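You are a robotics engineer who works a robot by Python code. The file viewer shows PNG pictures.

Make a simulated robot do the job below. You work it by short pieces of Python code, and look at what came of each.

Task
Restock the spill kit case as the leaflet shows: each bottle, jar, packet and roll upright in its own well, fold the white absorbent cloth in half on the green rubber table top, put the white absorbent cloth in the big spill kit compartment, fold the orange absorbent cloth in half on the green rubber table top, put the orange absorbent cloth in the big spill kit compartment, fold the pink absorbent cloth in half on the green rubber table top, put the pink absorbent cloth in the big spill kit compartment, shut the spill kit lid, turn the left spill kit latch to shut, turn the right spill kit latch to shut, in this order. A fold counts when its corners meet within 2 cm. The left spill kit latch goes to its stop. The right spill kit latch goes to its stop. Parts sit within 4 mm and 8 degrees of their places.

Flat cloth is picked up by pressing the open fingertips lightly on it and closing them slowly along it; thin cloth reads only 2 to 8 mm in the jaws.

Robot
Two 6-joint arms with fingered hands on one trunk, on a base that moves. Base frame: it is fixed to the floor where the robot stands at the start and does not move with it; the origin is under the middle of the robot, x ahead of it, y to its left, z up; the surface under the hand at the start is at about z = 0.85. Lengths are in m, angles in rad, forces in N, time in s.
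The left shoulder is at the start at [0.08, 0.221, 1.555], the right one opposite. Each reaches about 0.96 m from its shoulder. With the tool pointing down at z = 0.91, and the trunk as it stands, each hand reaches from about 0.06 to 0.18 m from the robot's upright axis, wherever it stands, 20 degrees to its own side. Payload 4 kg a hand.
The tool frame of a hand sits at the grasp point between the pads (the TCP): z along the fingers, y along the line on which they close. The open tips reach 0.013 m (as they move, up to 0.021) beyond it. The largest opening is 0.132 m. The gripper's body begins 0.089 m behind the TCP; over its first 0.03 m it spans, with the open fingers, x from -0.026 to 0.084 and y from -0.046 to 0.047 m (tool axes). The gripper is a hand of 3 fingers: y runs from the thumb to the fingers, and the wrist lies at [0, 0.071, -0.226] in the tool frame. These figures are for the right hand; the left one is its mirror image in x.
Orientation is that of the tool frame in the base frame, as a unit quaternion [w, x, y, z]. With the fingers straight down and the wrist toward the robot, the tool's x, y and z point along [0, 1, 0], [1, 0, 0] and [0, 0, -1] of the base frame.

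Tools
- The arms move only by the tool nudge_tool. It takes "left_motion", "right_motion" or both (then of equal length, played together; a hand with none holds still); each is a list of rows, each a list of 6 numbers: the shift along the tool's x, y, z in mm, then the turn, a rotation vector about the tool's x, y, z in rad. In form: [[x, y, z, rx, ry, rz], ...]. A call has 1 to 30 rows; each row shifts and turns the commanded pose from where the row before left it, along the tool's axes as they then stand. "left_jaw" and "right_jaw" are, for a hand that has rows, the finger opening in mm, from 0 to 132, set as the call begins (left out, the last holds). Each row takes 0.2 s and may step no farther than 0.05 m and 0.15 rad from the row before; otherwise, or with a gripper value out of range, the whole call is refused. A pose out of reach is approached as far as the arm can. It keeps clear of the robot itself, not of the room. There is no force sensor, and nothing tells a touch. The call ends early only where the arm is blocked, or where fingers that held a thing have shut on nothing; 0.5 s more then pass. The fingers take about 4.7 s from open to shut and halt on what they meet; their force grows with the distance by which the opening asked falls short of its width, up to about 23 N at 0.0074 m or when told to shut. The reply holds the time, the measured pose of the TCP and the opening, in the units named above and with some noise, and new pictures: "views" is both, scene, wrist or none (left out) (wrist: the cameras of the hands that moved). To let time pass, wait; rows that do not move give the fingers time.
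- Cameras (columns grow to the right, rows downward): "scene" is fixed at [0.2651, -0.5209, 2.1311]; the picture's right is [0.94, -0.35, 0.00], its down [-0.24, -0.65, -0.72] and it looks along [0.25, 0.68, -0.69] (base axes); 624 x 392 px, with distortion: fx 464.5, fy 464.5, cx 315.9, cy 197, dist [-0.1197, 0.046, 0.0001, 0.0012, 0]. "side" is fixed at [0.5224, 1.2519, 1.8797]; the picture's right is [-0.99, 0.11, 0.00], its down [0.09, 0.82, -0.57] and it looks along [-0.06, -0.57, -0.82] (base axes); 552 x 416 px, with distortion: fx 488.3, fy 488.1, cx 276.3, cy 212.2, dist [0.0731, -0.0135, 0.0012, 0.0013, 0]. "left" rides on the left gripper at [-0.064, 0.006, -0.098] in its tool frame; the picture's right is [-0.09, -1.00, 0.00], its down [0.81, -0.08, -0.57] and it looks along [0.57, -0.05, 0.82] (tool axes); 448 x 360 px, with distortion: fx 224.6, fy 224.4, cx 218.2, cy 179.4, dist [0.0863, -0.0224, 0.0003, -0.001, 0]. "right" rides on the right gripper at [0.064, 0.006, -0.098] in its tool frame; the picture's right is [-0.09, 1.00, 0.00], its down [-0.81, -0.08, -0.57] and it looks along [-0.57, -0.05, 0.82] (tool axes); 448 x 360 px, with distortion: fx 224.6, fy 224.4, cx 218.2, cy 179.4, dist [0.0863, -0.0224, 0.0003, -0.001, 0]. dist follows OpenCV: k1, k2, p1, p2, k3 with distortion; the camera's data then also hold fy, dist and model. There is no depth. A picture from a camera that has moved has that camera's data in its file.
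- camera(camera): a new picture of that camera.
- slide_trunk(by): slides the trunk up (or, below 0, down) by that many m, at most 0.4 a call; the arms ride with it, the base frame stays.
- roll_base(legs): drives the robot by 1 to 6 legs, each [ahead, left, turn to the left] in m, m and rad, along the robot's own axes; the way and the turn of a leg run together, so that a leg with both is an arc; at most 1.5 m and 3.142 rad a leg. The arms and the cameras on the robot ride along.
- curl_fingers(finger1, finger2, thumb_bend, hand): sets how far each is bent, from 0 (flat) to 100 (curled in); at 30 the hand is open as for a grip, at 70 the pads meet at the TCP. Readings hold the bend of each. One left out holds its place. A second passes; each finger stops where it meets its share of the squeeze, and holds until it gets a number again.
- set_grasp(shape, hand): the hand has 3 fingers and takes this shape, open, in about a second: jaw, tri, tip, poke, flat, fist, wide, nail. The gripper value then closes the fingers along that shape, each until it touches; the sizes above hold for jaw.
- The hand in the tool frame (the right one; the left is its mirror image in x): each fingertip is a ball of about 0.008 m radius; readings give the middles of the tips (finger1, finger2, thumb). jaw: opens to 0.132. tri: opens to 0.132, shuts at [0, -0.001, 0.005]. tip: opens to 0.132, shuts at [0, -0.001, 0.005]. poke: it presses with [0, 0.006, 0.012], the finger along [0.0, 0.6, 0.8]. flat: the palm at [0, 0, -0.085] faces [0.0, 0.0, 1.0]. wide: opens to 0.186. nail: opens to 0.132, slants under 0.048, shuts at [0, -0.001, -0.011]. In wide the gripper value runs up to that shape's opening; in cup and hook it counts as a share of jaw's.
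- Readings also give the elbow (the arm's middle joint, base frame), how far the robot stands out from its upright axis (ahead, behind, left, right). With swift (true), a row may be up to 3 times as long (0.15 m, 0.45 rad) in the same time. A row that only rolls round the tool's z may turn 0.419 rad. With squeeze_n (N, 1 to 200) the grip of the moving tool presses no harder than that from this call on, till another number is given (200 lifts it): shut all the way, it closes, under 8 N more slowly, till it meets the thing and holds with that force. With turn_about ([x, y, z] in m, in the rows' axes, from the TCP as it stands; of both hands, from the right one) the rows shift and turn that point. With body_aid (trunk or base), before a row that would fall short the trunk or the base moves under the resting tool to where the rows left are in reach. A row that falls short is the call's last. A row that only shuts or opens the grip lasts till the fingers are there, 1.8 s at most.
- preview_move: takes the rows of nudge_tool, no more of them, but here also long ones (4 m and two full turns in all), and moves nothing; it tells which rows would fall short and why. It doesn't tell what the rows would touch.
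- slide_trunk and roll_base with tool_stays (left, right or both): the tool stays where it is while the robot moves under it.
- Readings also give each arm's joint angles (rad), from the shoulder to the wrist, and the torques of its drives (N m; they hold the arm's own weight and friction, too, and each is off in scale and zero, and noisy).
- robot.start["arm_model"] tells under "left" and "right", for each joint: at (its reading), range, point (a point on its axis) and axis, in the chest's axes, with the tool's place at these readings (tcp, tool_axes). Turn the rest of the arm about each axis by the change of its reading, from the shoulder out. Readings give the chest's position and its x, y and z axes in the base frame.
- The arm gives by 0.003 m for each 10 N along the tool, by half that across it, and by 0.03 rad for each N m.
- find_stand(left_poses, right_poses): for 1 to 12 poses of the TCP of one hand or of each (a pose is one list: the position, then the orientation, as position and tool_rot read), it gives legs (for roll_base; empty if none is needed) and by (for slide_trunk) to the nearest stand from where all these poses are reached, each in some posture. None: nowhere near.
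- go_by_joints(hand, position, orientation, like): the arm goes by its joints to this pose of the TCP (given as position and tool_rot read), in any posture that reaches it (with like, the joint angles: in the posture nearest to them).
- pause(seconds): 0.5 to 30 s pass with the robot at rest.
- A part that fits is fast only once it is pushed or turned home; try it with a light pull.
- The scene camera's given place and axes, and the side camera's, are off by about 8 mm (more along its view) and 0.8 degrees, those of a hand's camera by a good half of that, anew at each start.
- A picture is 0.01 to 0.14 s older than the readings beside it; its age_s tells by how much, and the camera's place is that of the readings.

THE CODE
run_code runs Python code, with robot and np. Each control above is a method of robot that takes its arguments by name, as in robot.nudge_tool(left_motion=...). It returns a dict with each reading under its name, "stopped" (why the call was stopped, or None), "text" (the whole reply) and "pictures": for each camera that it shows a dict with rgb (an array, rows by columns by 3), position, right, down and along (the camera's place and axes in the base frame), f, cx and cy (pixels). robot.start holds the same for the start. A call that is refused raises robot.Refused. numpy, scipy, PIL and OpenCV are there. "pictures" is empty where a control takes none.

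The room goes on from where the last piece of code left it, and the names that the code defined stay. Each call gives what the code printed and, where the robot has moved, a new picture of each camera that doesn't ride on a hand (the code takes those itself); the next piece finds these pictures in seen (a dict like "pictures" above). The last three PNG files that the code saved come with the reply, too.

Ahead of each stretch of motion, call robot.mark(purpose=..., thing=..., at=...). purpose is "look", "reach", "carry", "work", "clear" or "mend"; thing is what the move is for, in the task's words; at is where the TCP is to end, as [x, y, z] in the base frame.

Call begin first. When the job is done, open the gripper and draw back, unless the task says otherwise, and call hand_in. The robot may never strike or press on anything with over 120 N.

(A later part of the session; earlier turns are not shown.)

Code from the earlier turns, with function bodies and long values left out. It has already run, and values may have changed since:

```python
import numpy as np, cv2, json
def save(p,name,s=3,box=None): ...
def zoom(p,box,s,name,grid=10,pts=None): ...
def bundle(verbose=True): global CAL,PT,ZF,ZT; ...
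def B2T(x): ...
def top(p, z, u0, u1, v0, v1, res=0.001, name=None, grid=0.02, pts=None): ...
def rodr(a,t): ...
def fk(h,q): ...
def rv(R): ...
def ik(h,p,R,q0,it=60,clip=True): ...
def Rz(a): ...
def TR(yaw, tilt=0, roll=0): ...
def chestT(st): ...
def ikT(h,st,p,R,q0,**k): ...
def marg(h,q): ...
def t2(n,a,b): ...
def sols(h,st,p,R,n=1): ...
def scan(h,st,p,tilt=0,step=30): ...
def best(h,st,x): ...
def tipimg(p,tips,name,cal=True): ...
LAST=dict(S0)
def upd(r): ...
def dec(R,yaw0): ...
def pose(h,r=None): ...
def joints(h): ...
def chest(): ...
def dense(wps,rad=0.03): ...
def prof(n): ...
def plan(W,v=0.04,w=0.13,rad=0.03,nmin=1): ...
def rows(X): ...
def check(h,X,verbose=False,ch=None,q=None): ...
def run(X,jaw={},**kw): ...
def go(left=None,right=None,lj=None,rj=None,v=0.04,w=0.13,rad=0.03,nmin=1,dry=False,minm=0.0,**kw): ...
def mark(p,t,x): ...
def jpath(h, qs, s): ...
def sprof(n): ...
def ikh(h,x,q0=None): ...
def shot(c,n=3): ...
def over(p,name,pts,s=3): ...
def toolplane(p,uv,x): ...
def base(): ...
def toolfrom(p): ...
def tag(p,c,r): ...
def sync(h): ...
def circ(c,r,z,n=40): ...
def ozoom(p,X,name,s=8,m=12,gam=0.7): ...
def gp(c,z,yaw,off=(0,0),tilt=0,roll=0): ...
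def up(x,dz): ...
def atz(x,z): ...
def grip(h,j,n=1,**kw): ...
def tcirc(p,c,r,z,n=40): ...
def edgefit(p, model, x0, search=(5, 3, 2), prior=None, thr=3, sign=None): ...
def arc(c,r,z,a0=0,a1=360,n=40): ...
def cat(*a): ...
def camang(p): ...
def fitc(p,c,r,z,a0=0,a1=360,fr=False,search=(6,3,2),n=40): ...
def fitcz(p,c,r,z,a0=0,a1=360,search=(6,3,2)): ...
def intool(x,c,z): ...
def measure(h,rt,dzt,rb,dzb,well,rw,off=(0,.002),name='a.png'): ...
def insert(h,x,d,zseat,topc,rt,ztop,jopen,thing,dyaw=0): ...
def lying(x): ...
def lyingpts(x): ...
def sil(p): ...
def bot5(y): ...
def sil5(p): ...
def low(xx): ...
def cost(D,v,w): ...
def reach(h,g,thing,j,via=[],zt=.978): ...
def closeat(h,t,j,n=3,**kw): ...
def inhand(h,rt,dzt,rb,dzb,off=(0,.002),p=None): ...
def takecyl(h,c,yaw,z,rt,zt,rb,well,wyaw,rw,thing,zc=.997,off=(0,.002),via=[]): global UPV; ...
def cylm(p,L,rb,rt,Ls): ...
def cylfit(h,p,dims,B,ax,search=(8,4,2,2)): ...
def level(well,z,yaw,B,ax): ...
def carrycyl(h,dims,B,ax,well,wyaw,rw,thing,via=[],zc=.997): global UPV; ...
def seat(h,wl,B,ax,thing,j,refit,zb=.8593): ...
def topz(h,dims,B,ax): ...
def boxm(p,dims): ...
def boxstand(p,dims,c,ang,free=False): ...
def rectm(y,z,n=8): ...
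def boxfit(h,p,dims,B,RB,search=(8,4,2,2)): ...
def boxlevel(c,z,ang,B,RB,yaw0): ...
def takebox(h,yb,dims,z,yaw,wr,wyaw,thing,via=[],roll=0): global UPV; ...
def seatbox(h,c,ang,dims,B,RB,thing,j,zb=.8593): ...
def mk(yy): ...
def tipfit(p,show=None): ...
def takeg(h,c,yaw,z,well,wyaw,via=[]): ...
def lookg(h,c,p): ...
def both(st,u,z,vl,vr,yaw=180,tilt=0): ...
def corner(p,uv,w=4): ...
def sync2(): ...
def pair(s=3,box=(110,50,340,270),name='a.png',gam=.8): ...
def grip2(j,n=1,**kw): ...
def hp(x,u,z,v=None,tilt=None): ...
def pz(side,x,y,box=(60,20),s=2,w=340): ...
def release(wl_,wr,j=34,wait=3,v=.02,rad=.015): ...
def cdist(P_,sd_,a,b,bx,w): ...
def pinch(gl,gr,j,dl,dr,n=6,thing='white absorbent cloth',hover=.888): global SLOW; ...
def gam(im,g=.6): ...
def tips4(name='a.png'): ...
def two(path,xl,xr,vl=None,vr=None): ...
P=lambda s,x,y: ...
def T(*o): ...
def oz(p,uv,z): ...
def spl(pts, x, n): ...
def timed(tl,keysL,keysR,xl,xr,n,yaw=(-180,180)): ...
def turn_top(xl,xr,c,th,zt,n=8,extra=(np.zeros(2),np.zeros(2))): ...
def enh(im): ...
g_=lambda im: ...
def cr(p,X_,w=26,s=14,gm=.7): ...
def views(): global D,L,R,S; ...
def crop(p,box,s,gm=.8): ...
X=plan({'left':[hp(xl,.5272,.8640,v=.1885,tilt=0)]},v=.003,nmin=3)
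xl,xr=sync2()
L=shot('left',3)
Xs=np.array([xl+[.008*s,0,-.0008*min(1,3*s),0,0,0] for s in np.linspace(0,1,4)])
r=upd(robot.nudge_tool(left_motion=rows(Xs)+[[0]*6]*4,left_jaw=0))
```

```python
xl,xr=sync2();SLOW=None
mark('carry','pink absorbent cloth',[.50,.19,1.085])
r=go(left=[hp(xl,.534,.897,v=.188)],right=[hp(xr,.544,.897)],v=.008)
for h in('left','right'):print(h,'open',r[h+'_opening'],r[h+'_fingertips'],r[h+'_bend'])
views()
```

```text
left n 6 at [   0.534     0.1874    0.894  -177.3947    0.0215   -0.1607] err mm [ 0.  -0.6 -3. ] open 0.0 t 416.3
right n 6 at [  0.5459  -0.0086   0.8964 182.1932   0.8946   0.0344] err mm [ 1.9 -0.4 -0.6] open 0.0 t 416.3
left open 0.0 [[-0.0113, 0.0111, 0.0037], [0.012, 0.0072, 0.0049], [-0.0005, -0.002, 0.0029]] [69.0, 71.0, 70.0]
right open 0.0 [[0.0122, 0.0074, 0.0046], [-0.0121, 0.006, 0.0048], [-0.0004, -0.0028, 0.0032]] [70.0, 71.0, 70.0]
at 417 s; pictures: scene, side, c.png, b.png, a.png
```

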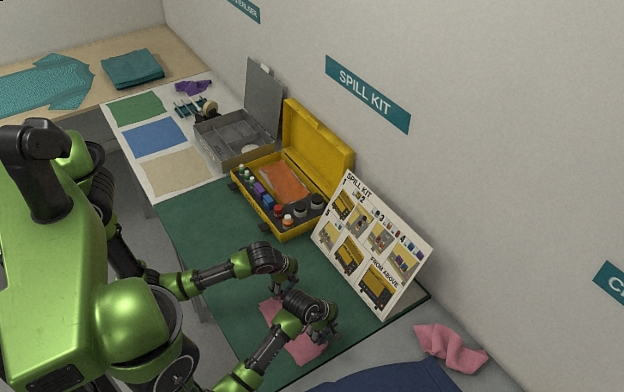

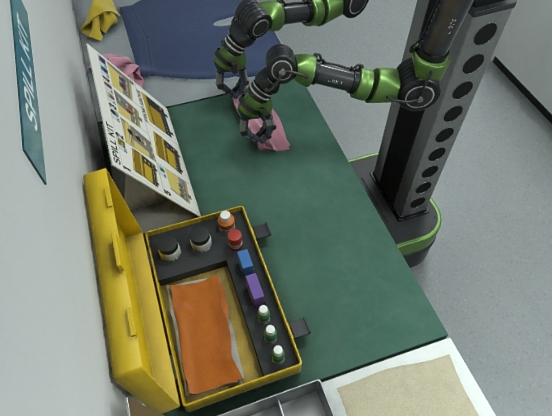

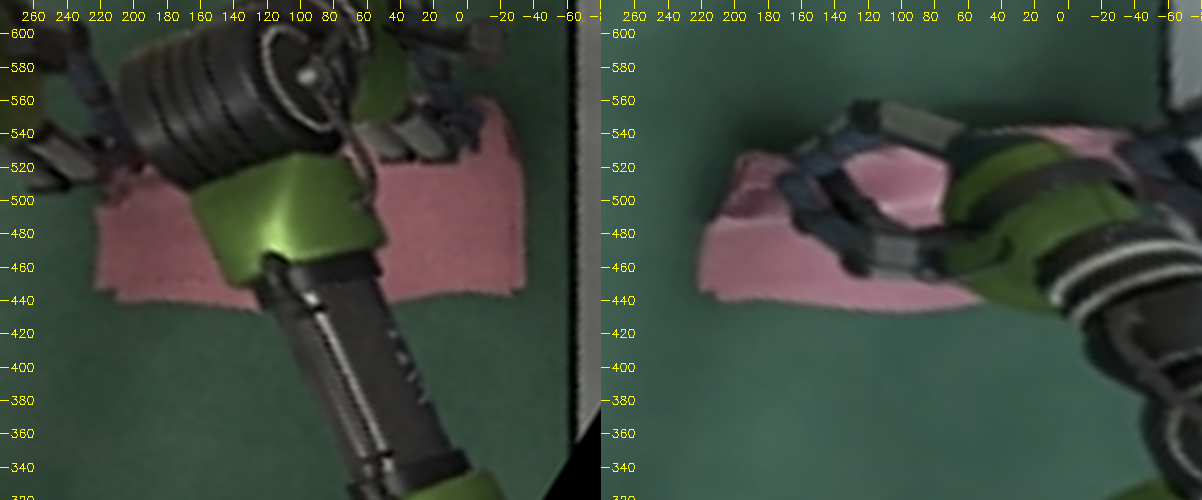

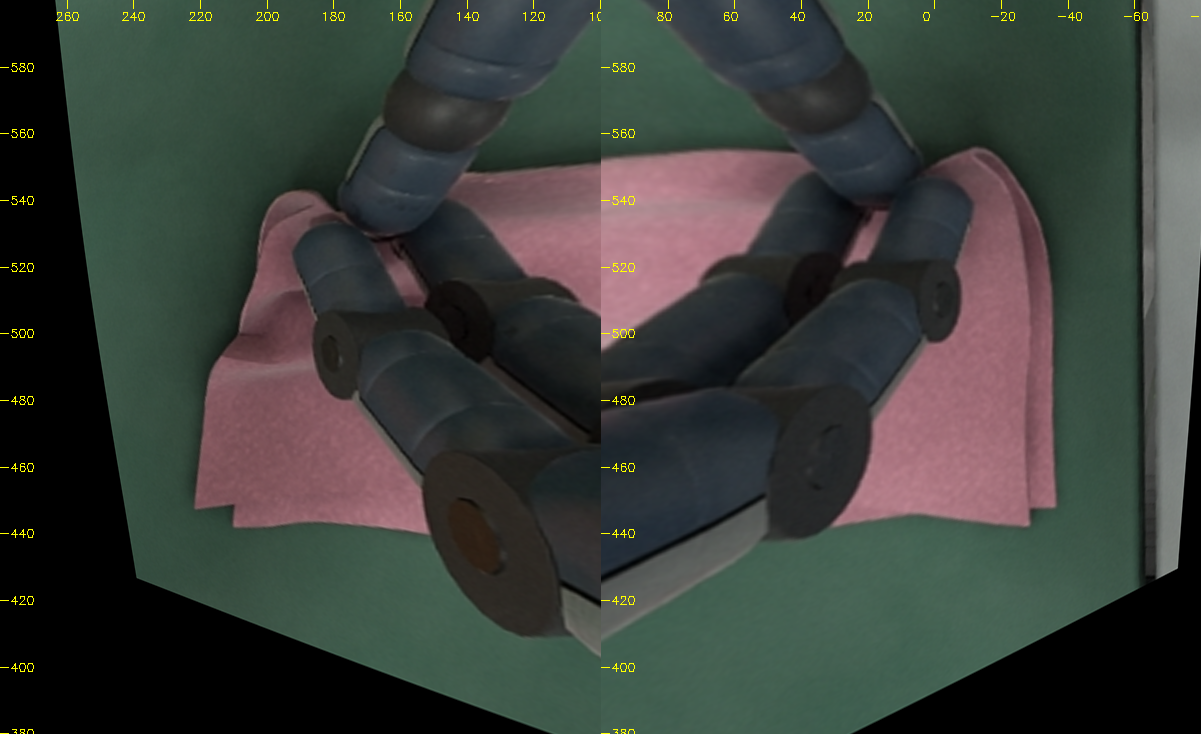

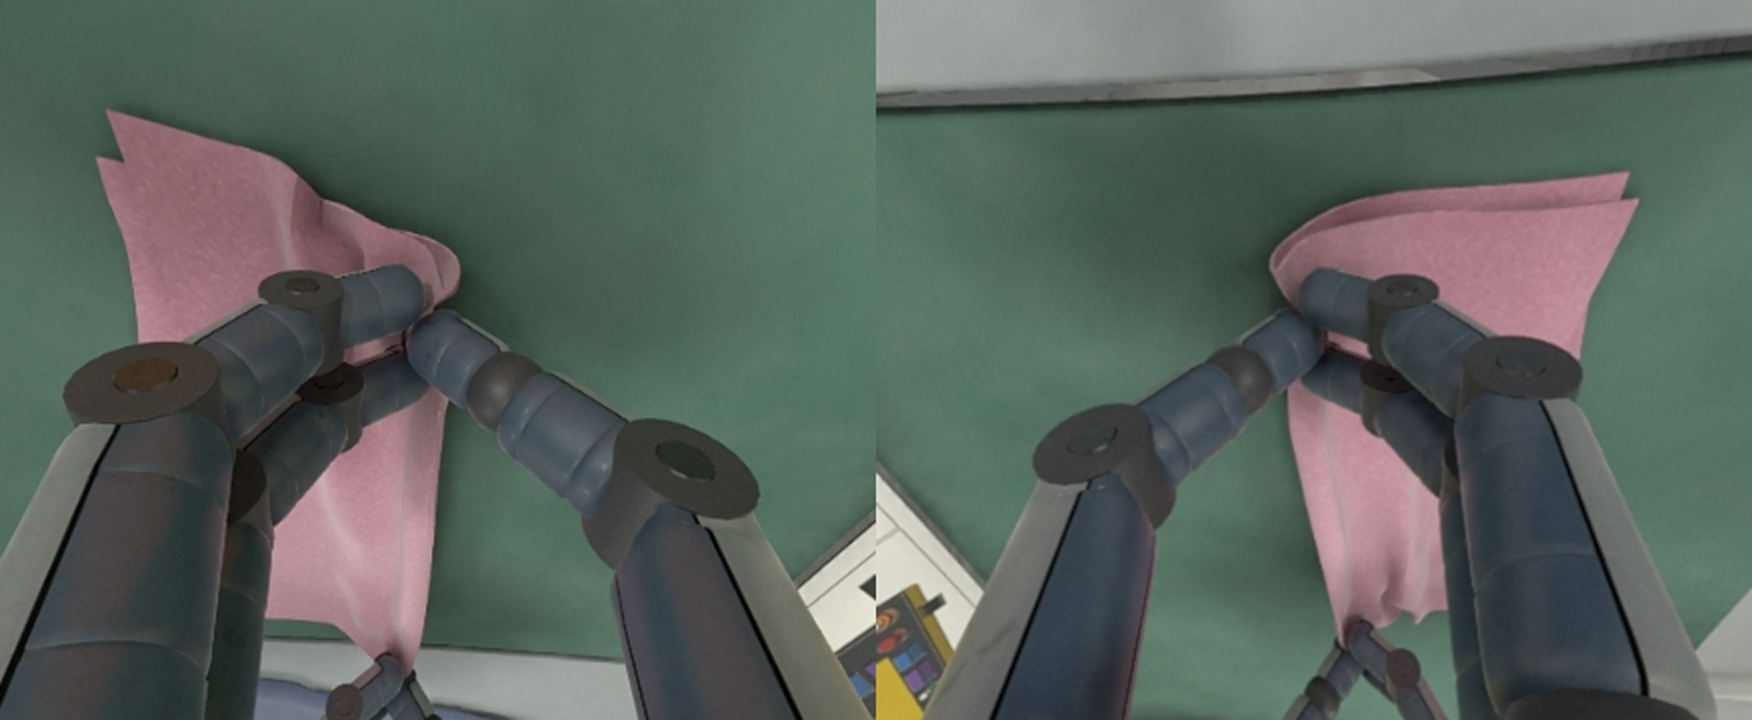

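```python
xl,xr=sync2();SLOW=None
mark('carry','pink absorbent cloth',[.50,.188,1.085])
f=lambda v,y,du:[np.array([.52+du,v,.945,y,0,0]),np.array([.495,v,1.0,y,0,0]),np.array([.50,v,1.085,y,0,0])]
wl_=f(.1875,-180,-.003);wr=f(-.0075,180,.003)
X=go(left=wl_,right=wr,v=.018,rad=.03,dry=True)
r=run(X)
for h in('left','right'):print(h,'open',r[h+'_opening'],r[h+'_fingertips'],r[h+'_bend'])
L,R=pair(box=(10,0,448,360),s=2)
S=shot('scene',3);D=shot('side',3)
zoom(S,(230,240,350,360),8,'b.png');zoom(D,(200,10,320,130),8,'c.png')
```

```text
check left 13 ((0.086, 13, 5), 0.0001, 0.05, array([-0.3539,  0.161 ,  2.2917, -0.2248, -1.7799, -2.9156]))
check right 13 ((0.104, 13, 5), 0.0001, 0.06, array([-0.377 ,  0.1662,  2.2861, -0.2492, -1.7853, -2.8984]))
left n 13 at [   0.4999    0.1881    1.0853 -180.0088    0.1256    0.3401] err mm [-0.1  0.6  0.3] open 0.0 t 420.4
right n 13 at [  0.5015  -0.0083   1.0847 180.2233  -0.1791   0.1429] err mm [ 1.5 -0.8 -0.3] open 0.0 t 420.4
left open 0.0 [[-0.0113, 0.0111, 0.0037], [0.012, 0.0072, 0.0049], [-0.0005, -0.002, 0.0029]] [69.0, 71.0, 70.0]
right open 0.0 [[0.0122, 0.0074, 0.0046], [-0.0121, 0.006, 0.0048], [-0.0004, -0.0028, 0.0032]] [70.0, 71.0, 70.0]
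at 421 s; pictures: scene, side, a.png, b.png, c.png
```

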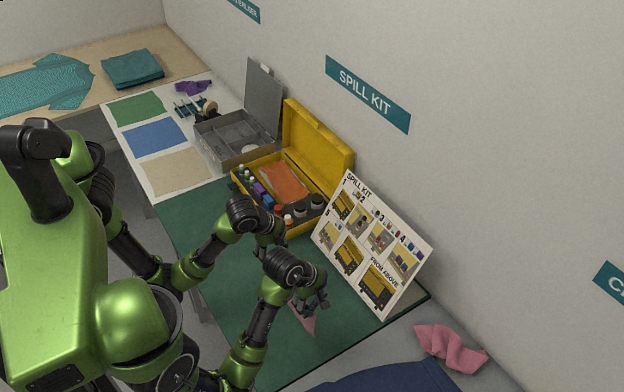

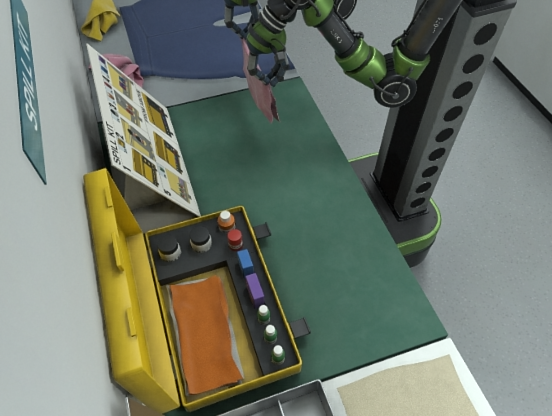

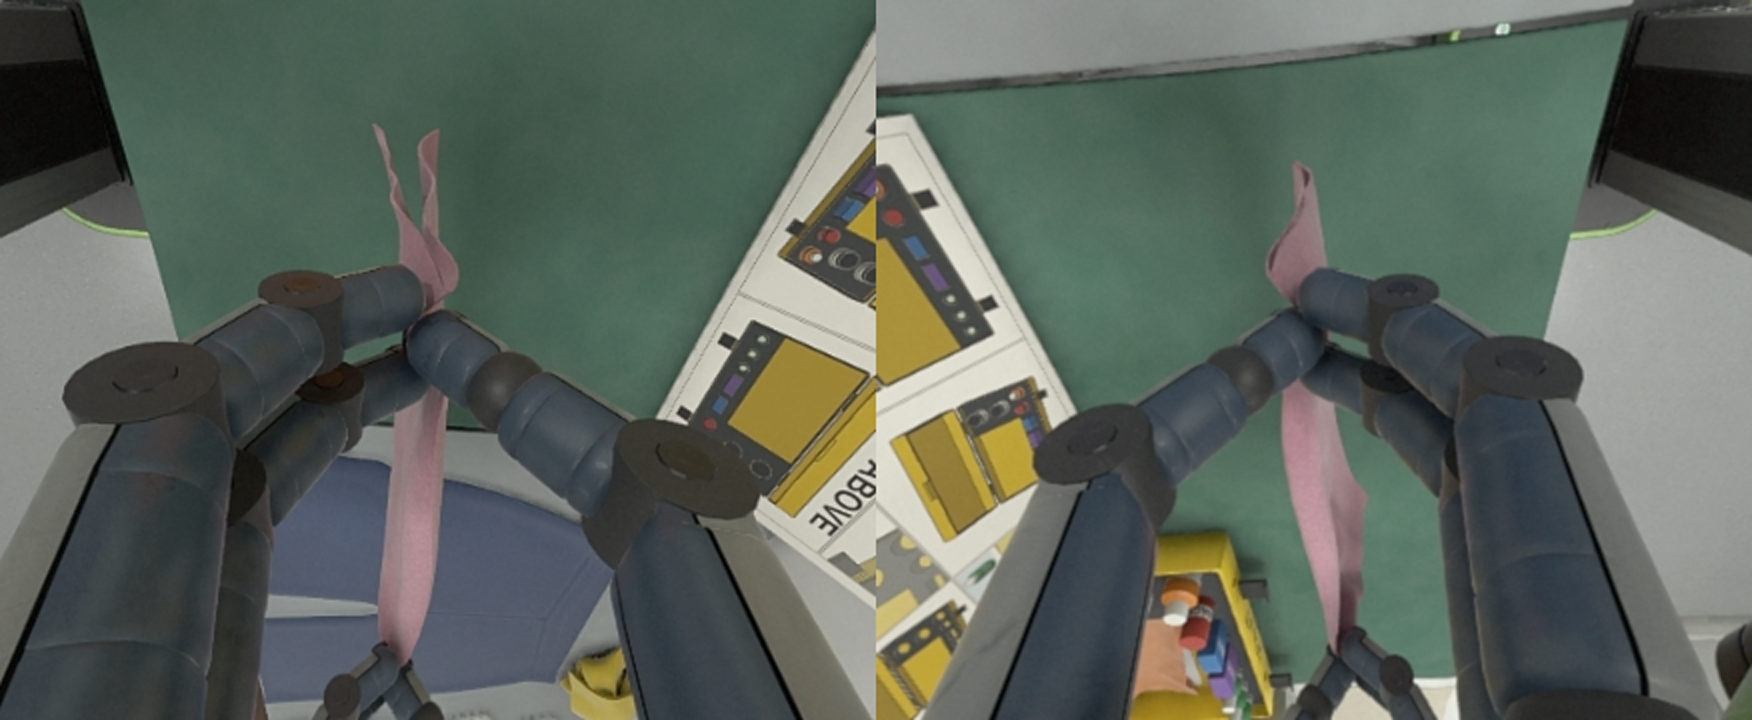

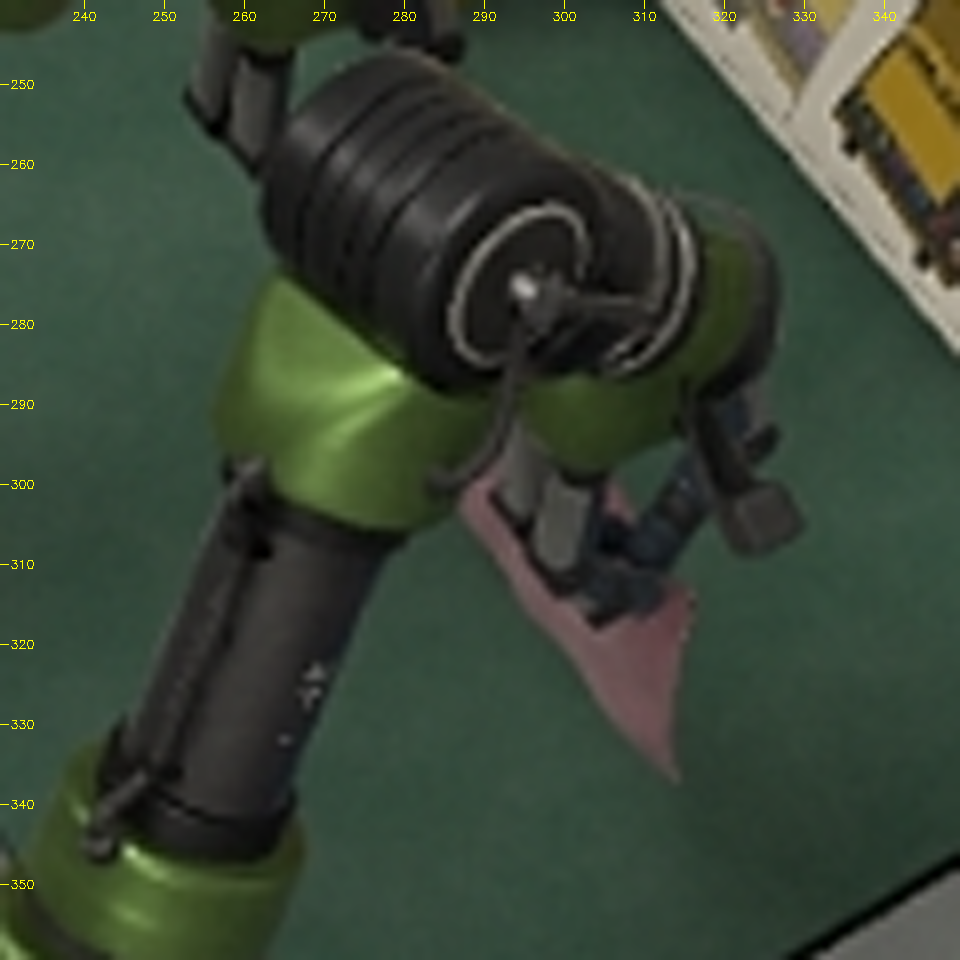

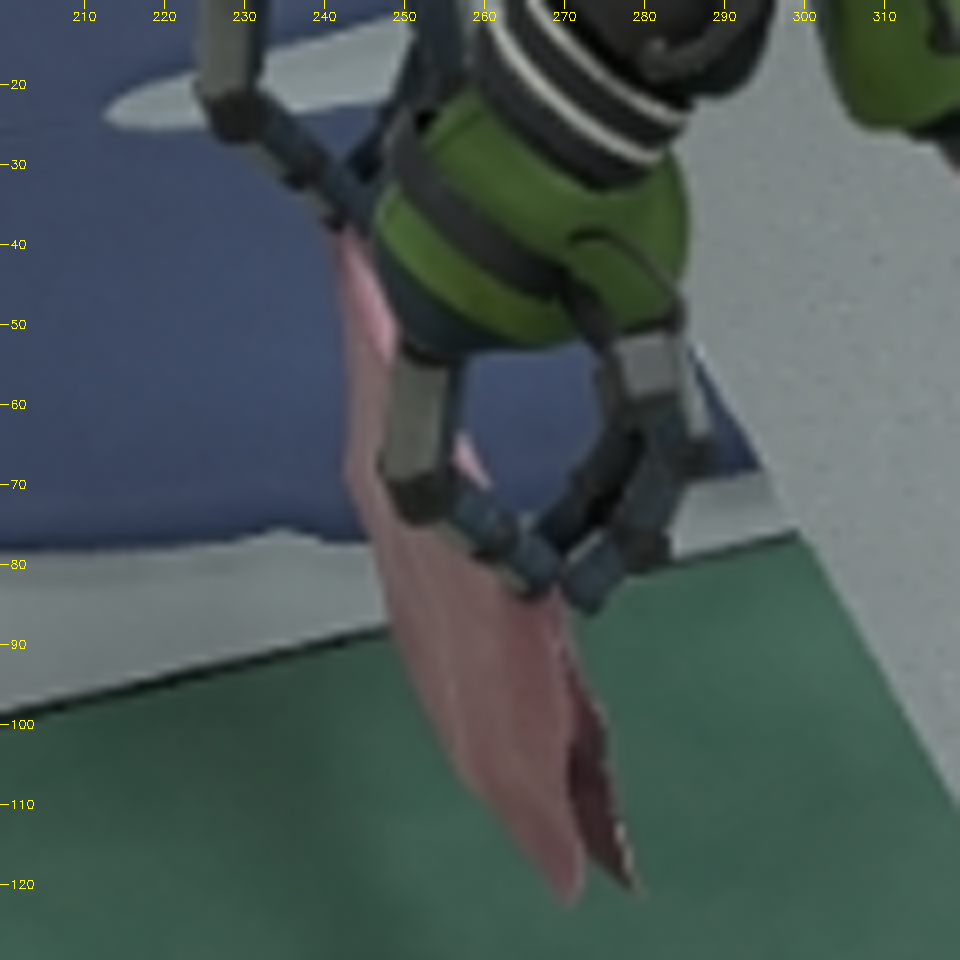

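```python
L=shot('left',4);R=shot('right',4);D=shot('side',4);S=shot('scene',4)
save(np.hstack([crop(L,(180,50,250,160),8),crop(R,(185,60,255,170),8)]),'a.png',1)
zoom(D,(255,85,295,130),20,'b.png');zoom(S,(295,305,330,345),22,'c.png')
print('L near',T((L,P('L',374,123)),(D,(279.3,121.3))),T((L,P('L',374,123)),(R,P('R',1368,496))))
print('L far',T((L,P('L',438,128)),(D,(270.3,122.3))))
print('R a',T((R,P('R',1297,161)),(S,(314.2,337.3))))
print('R b',T((R,P('R',1308,168)),(S,(314.2,337.3))))
print(sync2())
```

```text
L near (array([0.475 , 0.2185, 0.9634]), [0.2, 0.2]) (array([0.4735, 0.2179, 0.9606]), [1.6, 1.6])
L far (array([0.501 , 0.2203, 0.97  ]), [0.7, 0.7])
R a (array([ 0.5011, -0.0282,  0.9601]), [0.0, 0.0])
R b (array([ 0.498 , -0.028 ,  0.9647]), [2.8, 2.8])
(array([   0.5001,    0.1885,    1.0852, -179.9949,    0.0323,    0.171 ]), array([  0.5   ,  -0.008 ,   1.0853, 180.3432,  -0.2663,  -0.0623]))
at 421 s; pictures: a.png, b.png, c.png
```

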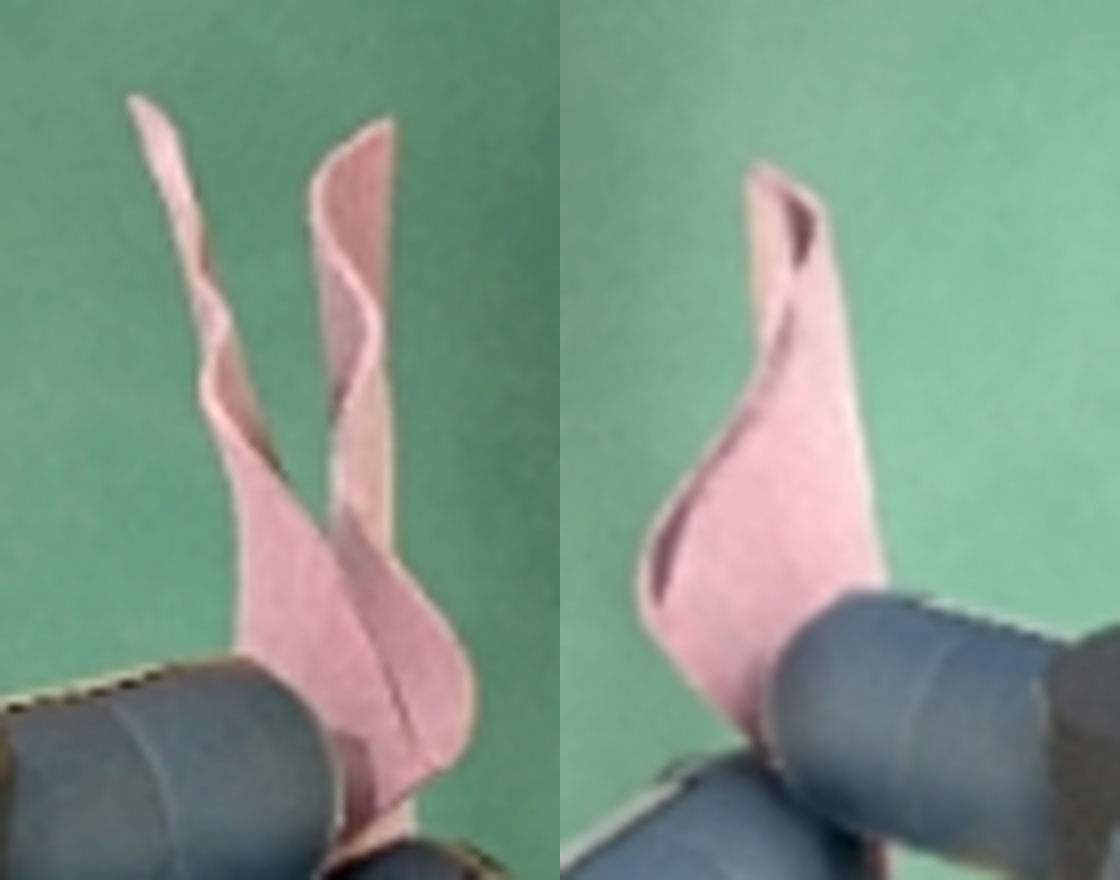

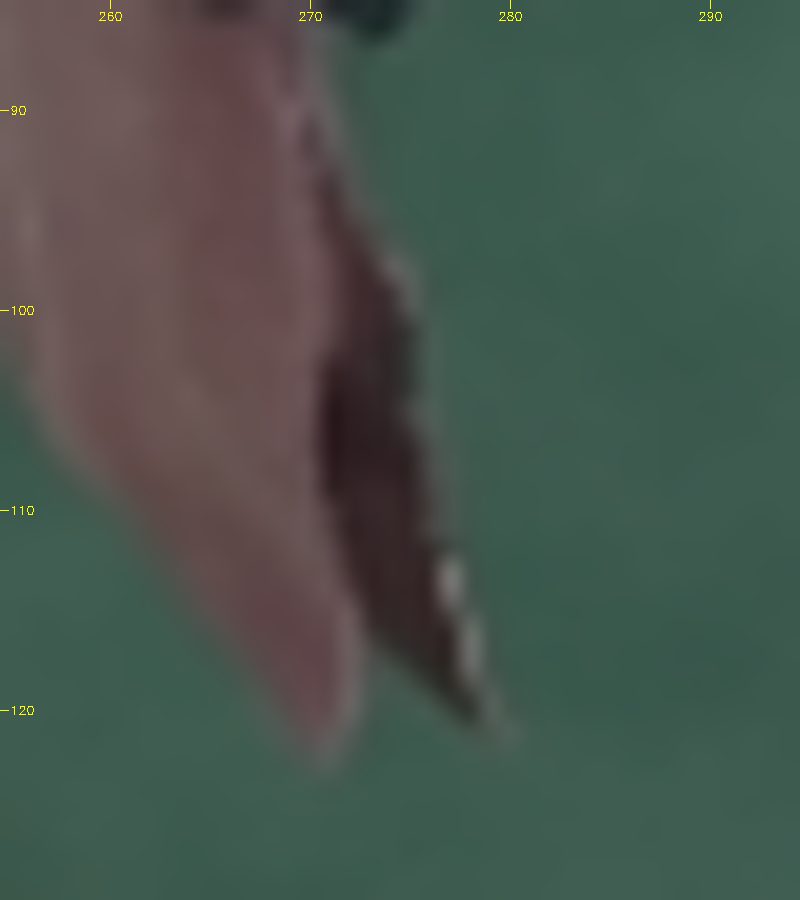

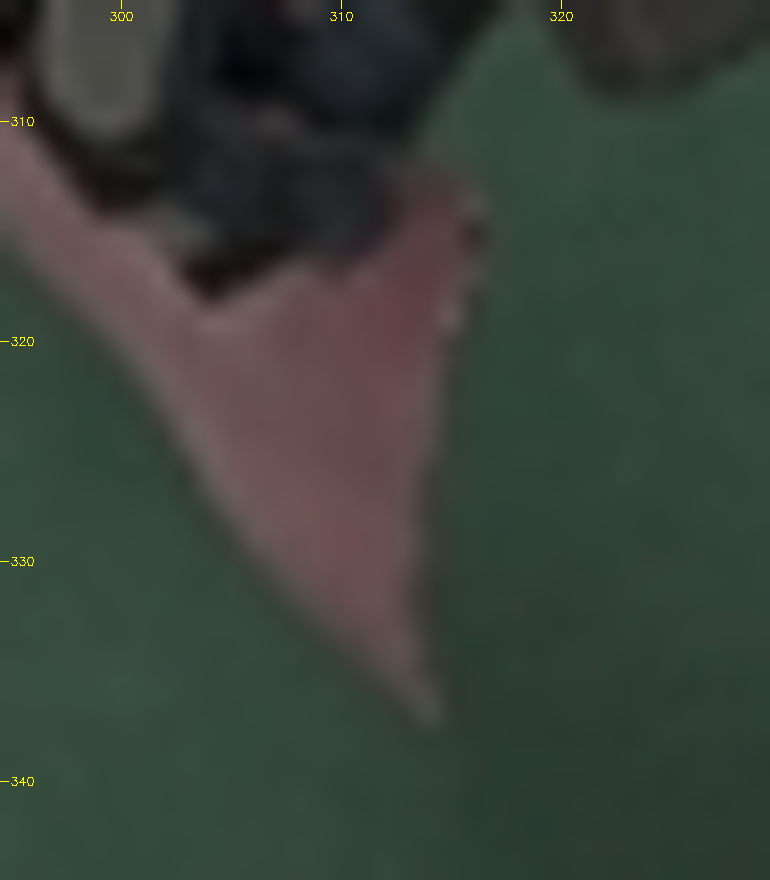

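```python
mark('carry','pink absorbent cloth',[.50,.764,1.085])
r=upd(robot.roll_base(legs=[[0.0,0.572,0.0]]))
print(r['stopped'],base(),sync2(),chest()[0])
L,R=pair(box=(10,0,448,360),s=2)
S=shot('scene',3);D=shot('side',3)
zoom(D,(130,190,400,416),4,'b.png')
top(D,.873,0.62,0.90,0.48,0.84,0.0005,'c.png')
```

```text
None [0.0207 0.6586 0.6926] (array([   0.4948,    0.762 ,    1.0852, -179.5732,    0.0247,    0.121 ]), array([  0.4961,   0.5654,   1.0852, 180.7614,  -0.2571,  -0.1087])) [0.0263 0.6569 1.4342]
at 425 s; pictures: scene, side, a.png, b.png, c.png
```

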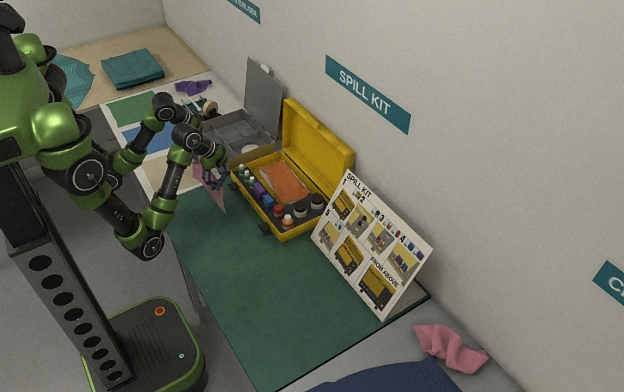

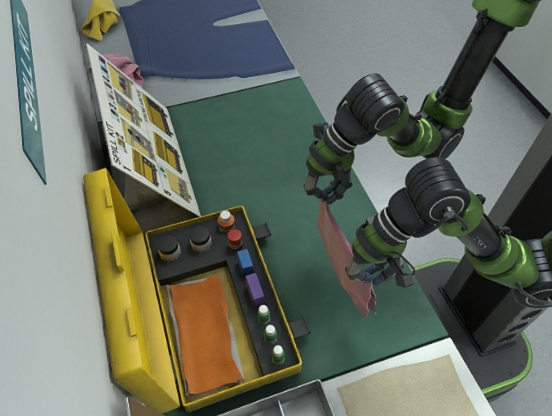

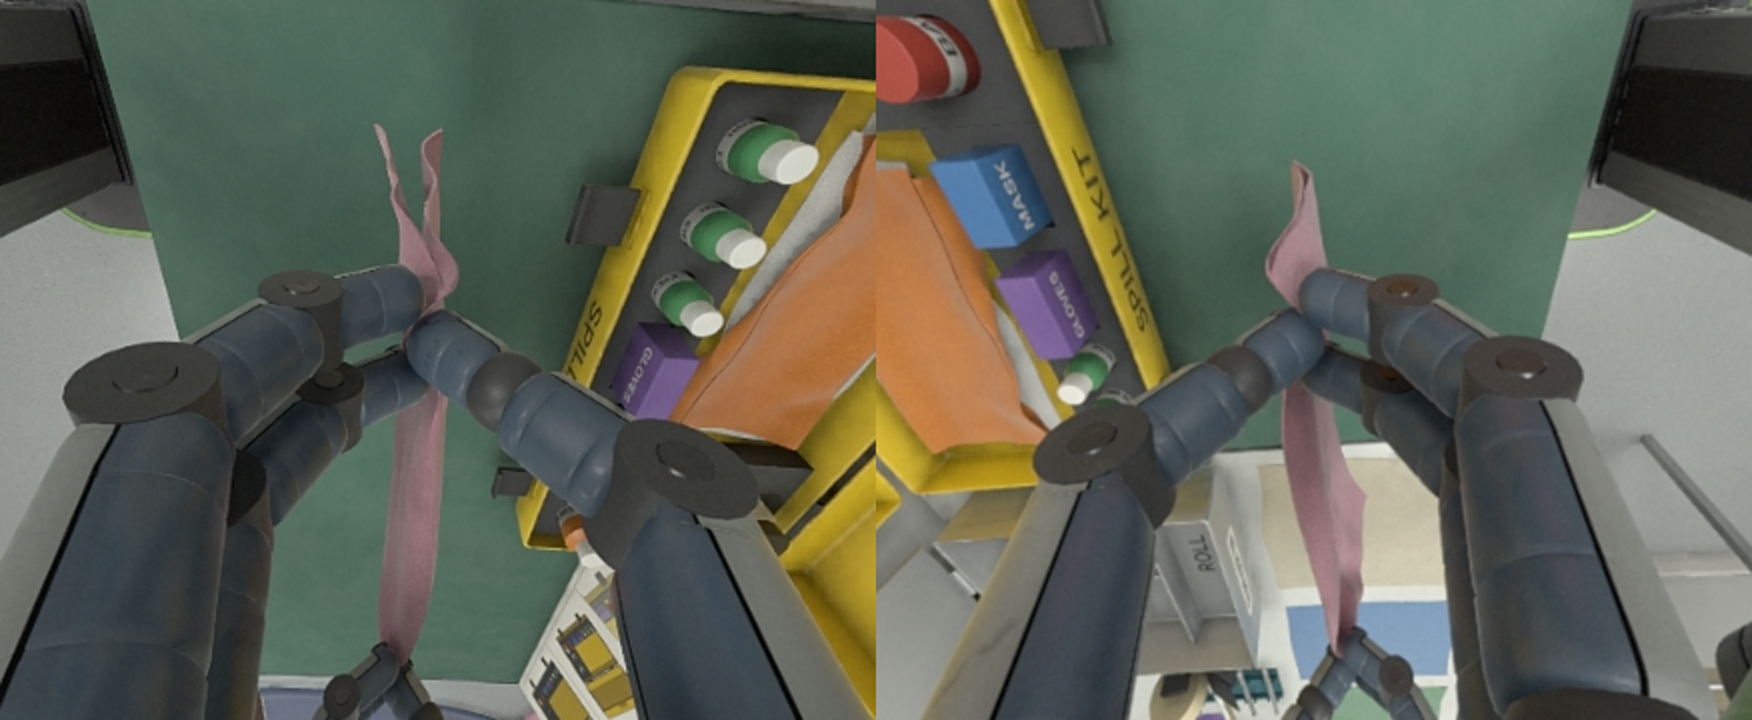

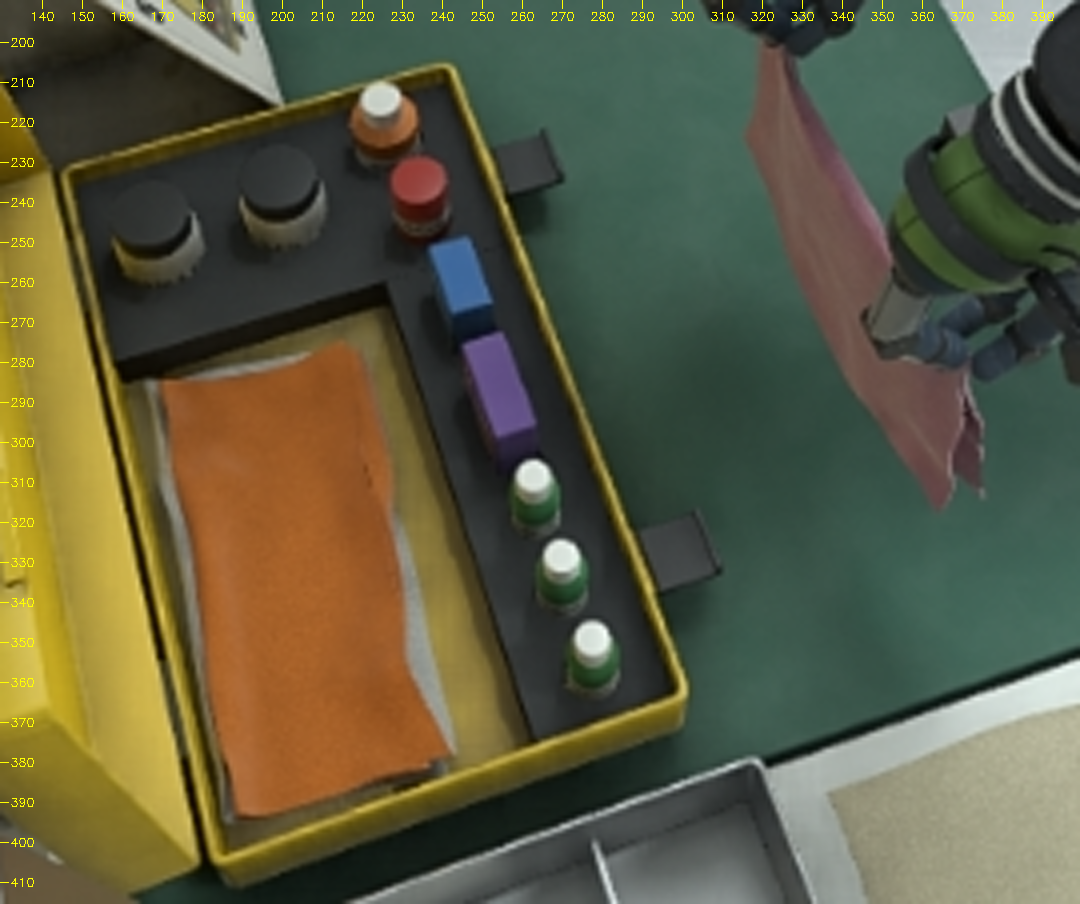

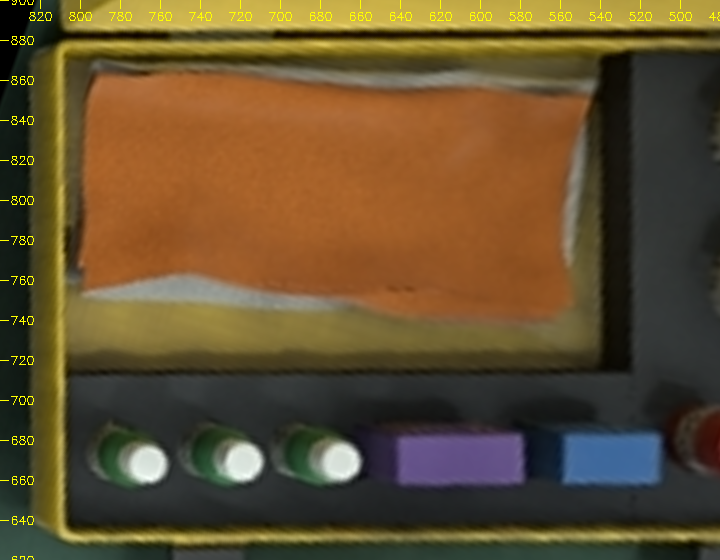

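```python
from scipy.interpolate import PchipInterpolator as PI
xl,xr=sync2();SLOW=None
keys=np.array([(.60,1.084,0),(.675,1.076,1),(.712,1.055,2),(.727,1.02,3),(.741,.997,4),(.766,.981,6),(.788,.964,9),(.813,.937,13),(.832,.911,17),(.839,.900,18)])
def laypath(x,v,yaw,keys,du=0):
    K=np.vstack([[x[0],x[2],x[4]],keys+[du,0,0]]);s=np.r_[0,np.cumsum(np.linalg.norm(np.diff(K[:,:2],axis=0),axis=1))]
    return s,PI(s,K)
s,fl=laypath(xl,.764,-180,keys);s2,fr=laypath(xr,.5675,180,keys,-.003)
ss=np.linspace(0,s[-1],600);vel=np.interp(ss,[0,s[2],s[4],s[-1]],[.028,.026,.016,.014]);cst=np.r_[0,np.cumsum(np.diff(ss)/vel[1:])]
n=3
while prof(n).sum()<cst[-1]:n+=1
a=np.r_[0,np.cumsum(prof(n))];a/=a[-1];sa=np.interp(a*cst[-1],cst,ss);b=np.clip(sa/s[2],0,1)
X={}
for h,f,x,v,y,sc in(('left',fl,xl,.764,-180,1),('right',fr,xr,.5675,180,s2[-1]/s[-1])):
    Q=f(sa*sc);X[h]=np.c_[Q[:,0],x[1]+(v-x[1])*b,Q[:,1],x[3]+(y-x[3])*b,Q[:,2],x[5]*(1-b)]
    print(check(h,X[h]))
print(np.round(np.c_[X['left'][:,[0,1,2,4]],X['right'][:,[0,1,2]]],3))
pv=robot.preview_move(left_motion=rows(X['left']),right_motion=rows(X['right']));print(pv['text'][:400])
```

```text
((0.038, 8, 5), 0.0, 0.09, array([-0.1968,  0.7384,  0.677 , -0.3714, -0.4375, -2.7009]))
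((0.068, 6, 5), 0.0, 0.09, array([-0.2078,  0.7149,  0.7216, -0.4232, -0.4724, -2.6449]))
[[ 0.495  0.762  1.085  0.025  0.496  0.565  1.085]
 [ 0.506  0.762  1.085  0.018  0.507  0.566  1.085]
 [ 0.528  0.762  1.085  0.008  0.529  0.566  1.085]
 [ 0.554  0.763  1.085  0.002  0.555  0.566  1.085]
 [ 0.581  0.763  1.084  0.     0.581  0.566  1.084]
 [ 0.607  0.763  1.084  0.015  0.608  0.567  1.084]
 [ 0.634  0.764  1.082  0.27   0.634  0.567  1.082]
 [ 0.66   0.764  1.079  0.705  0.659  0.567  1.078]
 [ 0.684  0.764  1.074  1.175  0.683  0.568  1.073]
 [ 0.705  0.764  1.062  1.729  0.704  0.568  1.06 ]
 [ 0.716  0.764  1.048  2.236  0.714  0.568  1.046]
 [ 0.723  0.764  1.03   2.695  0.72   0.568  1.028]
 [ 0.73   0.764  1.015  3.175  0.727  0.568  1.013]
 [ 0.737  0.764  1.001  3.737  0.735  0.568  1.   ]
 [ 0.748  0.764  0.991  4.517  0.746  0.568  0.991]
 [ 0.762  0.764  0.984  5.587  0.76   0.568  0.983]
 [ 0.774  0.764  0.975  6.962  0.772  0.568  0.975]
 [ 0.786  0.764  0.966  8.651  0.783  0.568  0.966]
 [ 0.796  0.764  0.956 10.226  0.794  0.568  0.956]
 [ 0.806  0.764  0.945 11.776  0.803  0.568  0.945]
 [ 0.815  0.764  0.934 13.411  0.812  0.568  0.934]
 [ 0.824  0.764  0.923 15.287  0.821  0.568  0.923]
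 [ 0.832  0.764  0.912 16.93   0.829  0.568  0.912]
 [ 0.837  0.764  0.904 17.724  0.834  0.568  0.903]
 [ 0.839  0.764  0.9   18.     0.836  0.568  0.9  ]]
every row is in reach
left fingertips at the last pose, as now bent (base frame): [[0.641, 0.938, 0.893], [0.65, 0.915, 0.894], [0.655, 0.929, 0.898]]
right fingertips at the last pose, as now bent (base frame): [[0.69, 0.723, 0.893], [0.687, 0.746, 0.893], [0.696, 0.736, 0.898]]
at 425 s; pictures: scene, side
```

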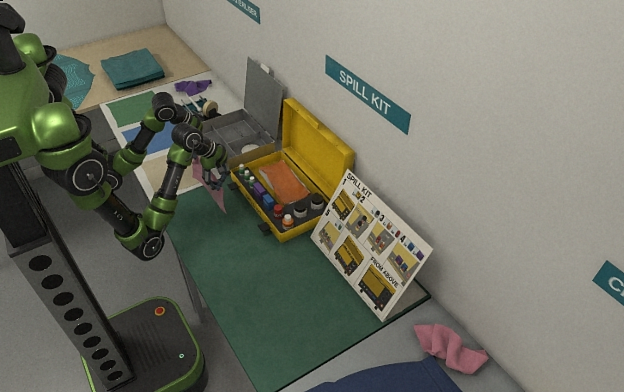

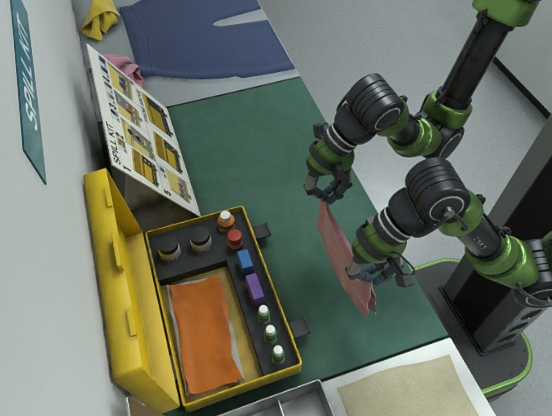

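```python
mark('carry','pink absorbent cloth',X['left'][-1])
r=run(X)
def cviews():
    global L,R,S,D
    S=shot('scene',3);D=shot('side',3)
    zoom(D,(130,230,330,416),5,'b.png')
    top(S,.878,0.68,0.90,0.50,0.84,0.0004,'c.png')
    L,R=pair(box=(10,0,448,360),s=2)
cviews()
```

```text
left n 24 at [   0.839     0.7635    0.9004 -179.9987   17.9807    0.1867] err mm [ 0.  -0.5  0.4] open 0.0 t 430.9
right n 24 at [  0.8376   0.5668   0.9001 179.8424  17.7363   0.2165] err mm [ 1.6 -0.7  0.1] open 0.0 t 430.9
at 436 s; pictures: scene, side, b.png, c.png, a.png
```

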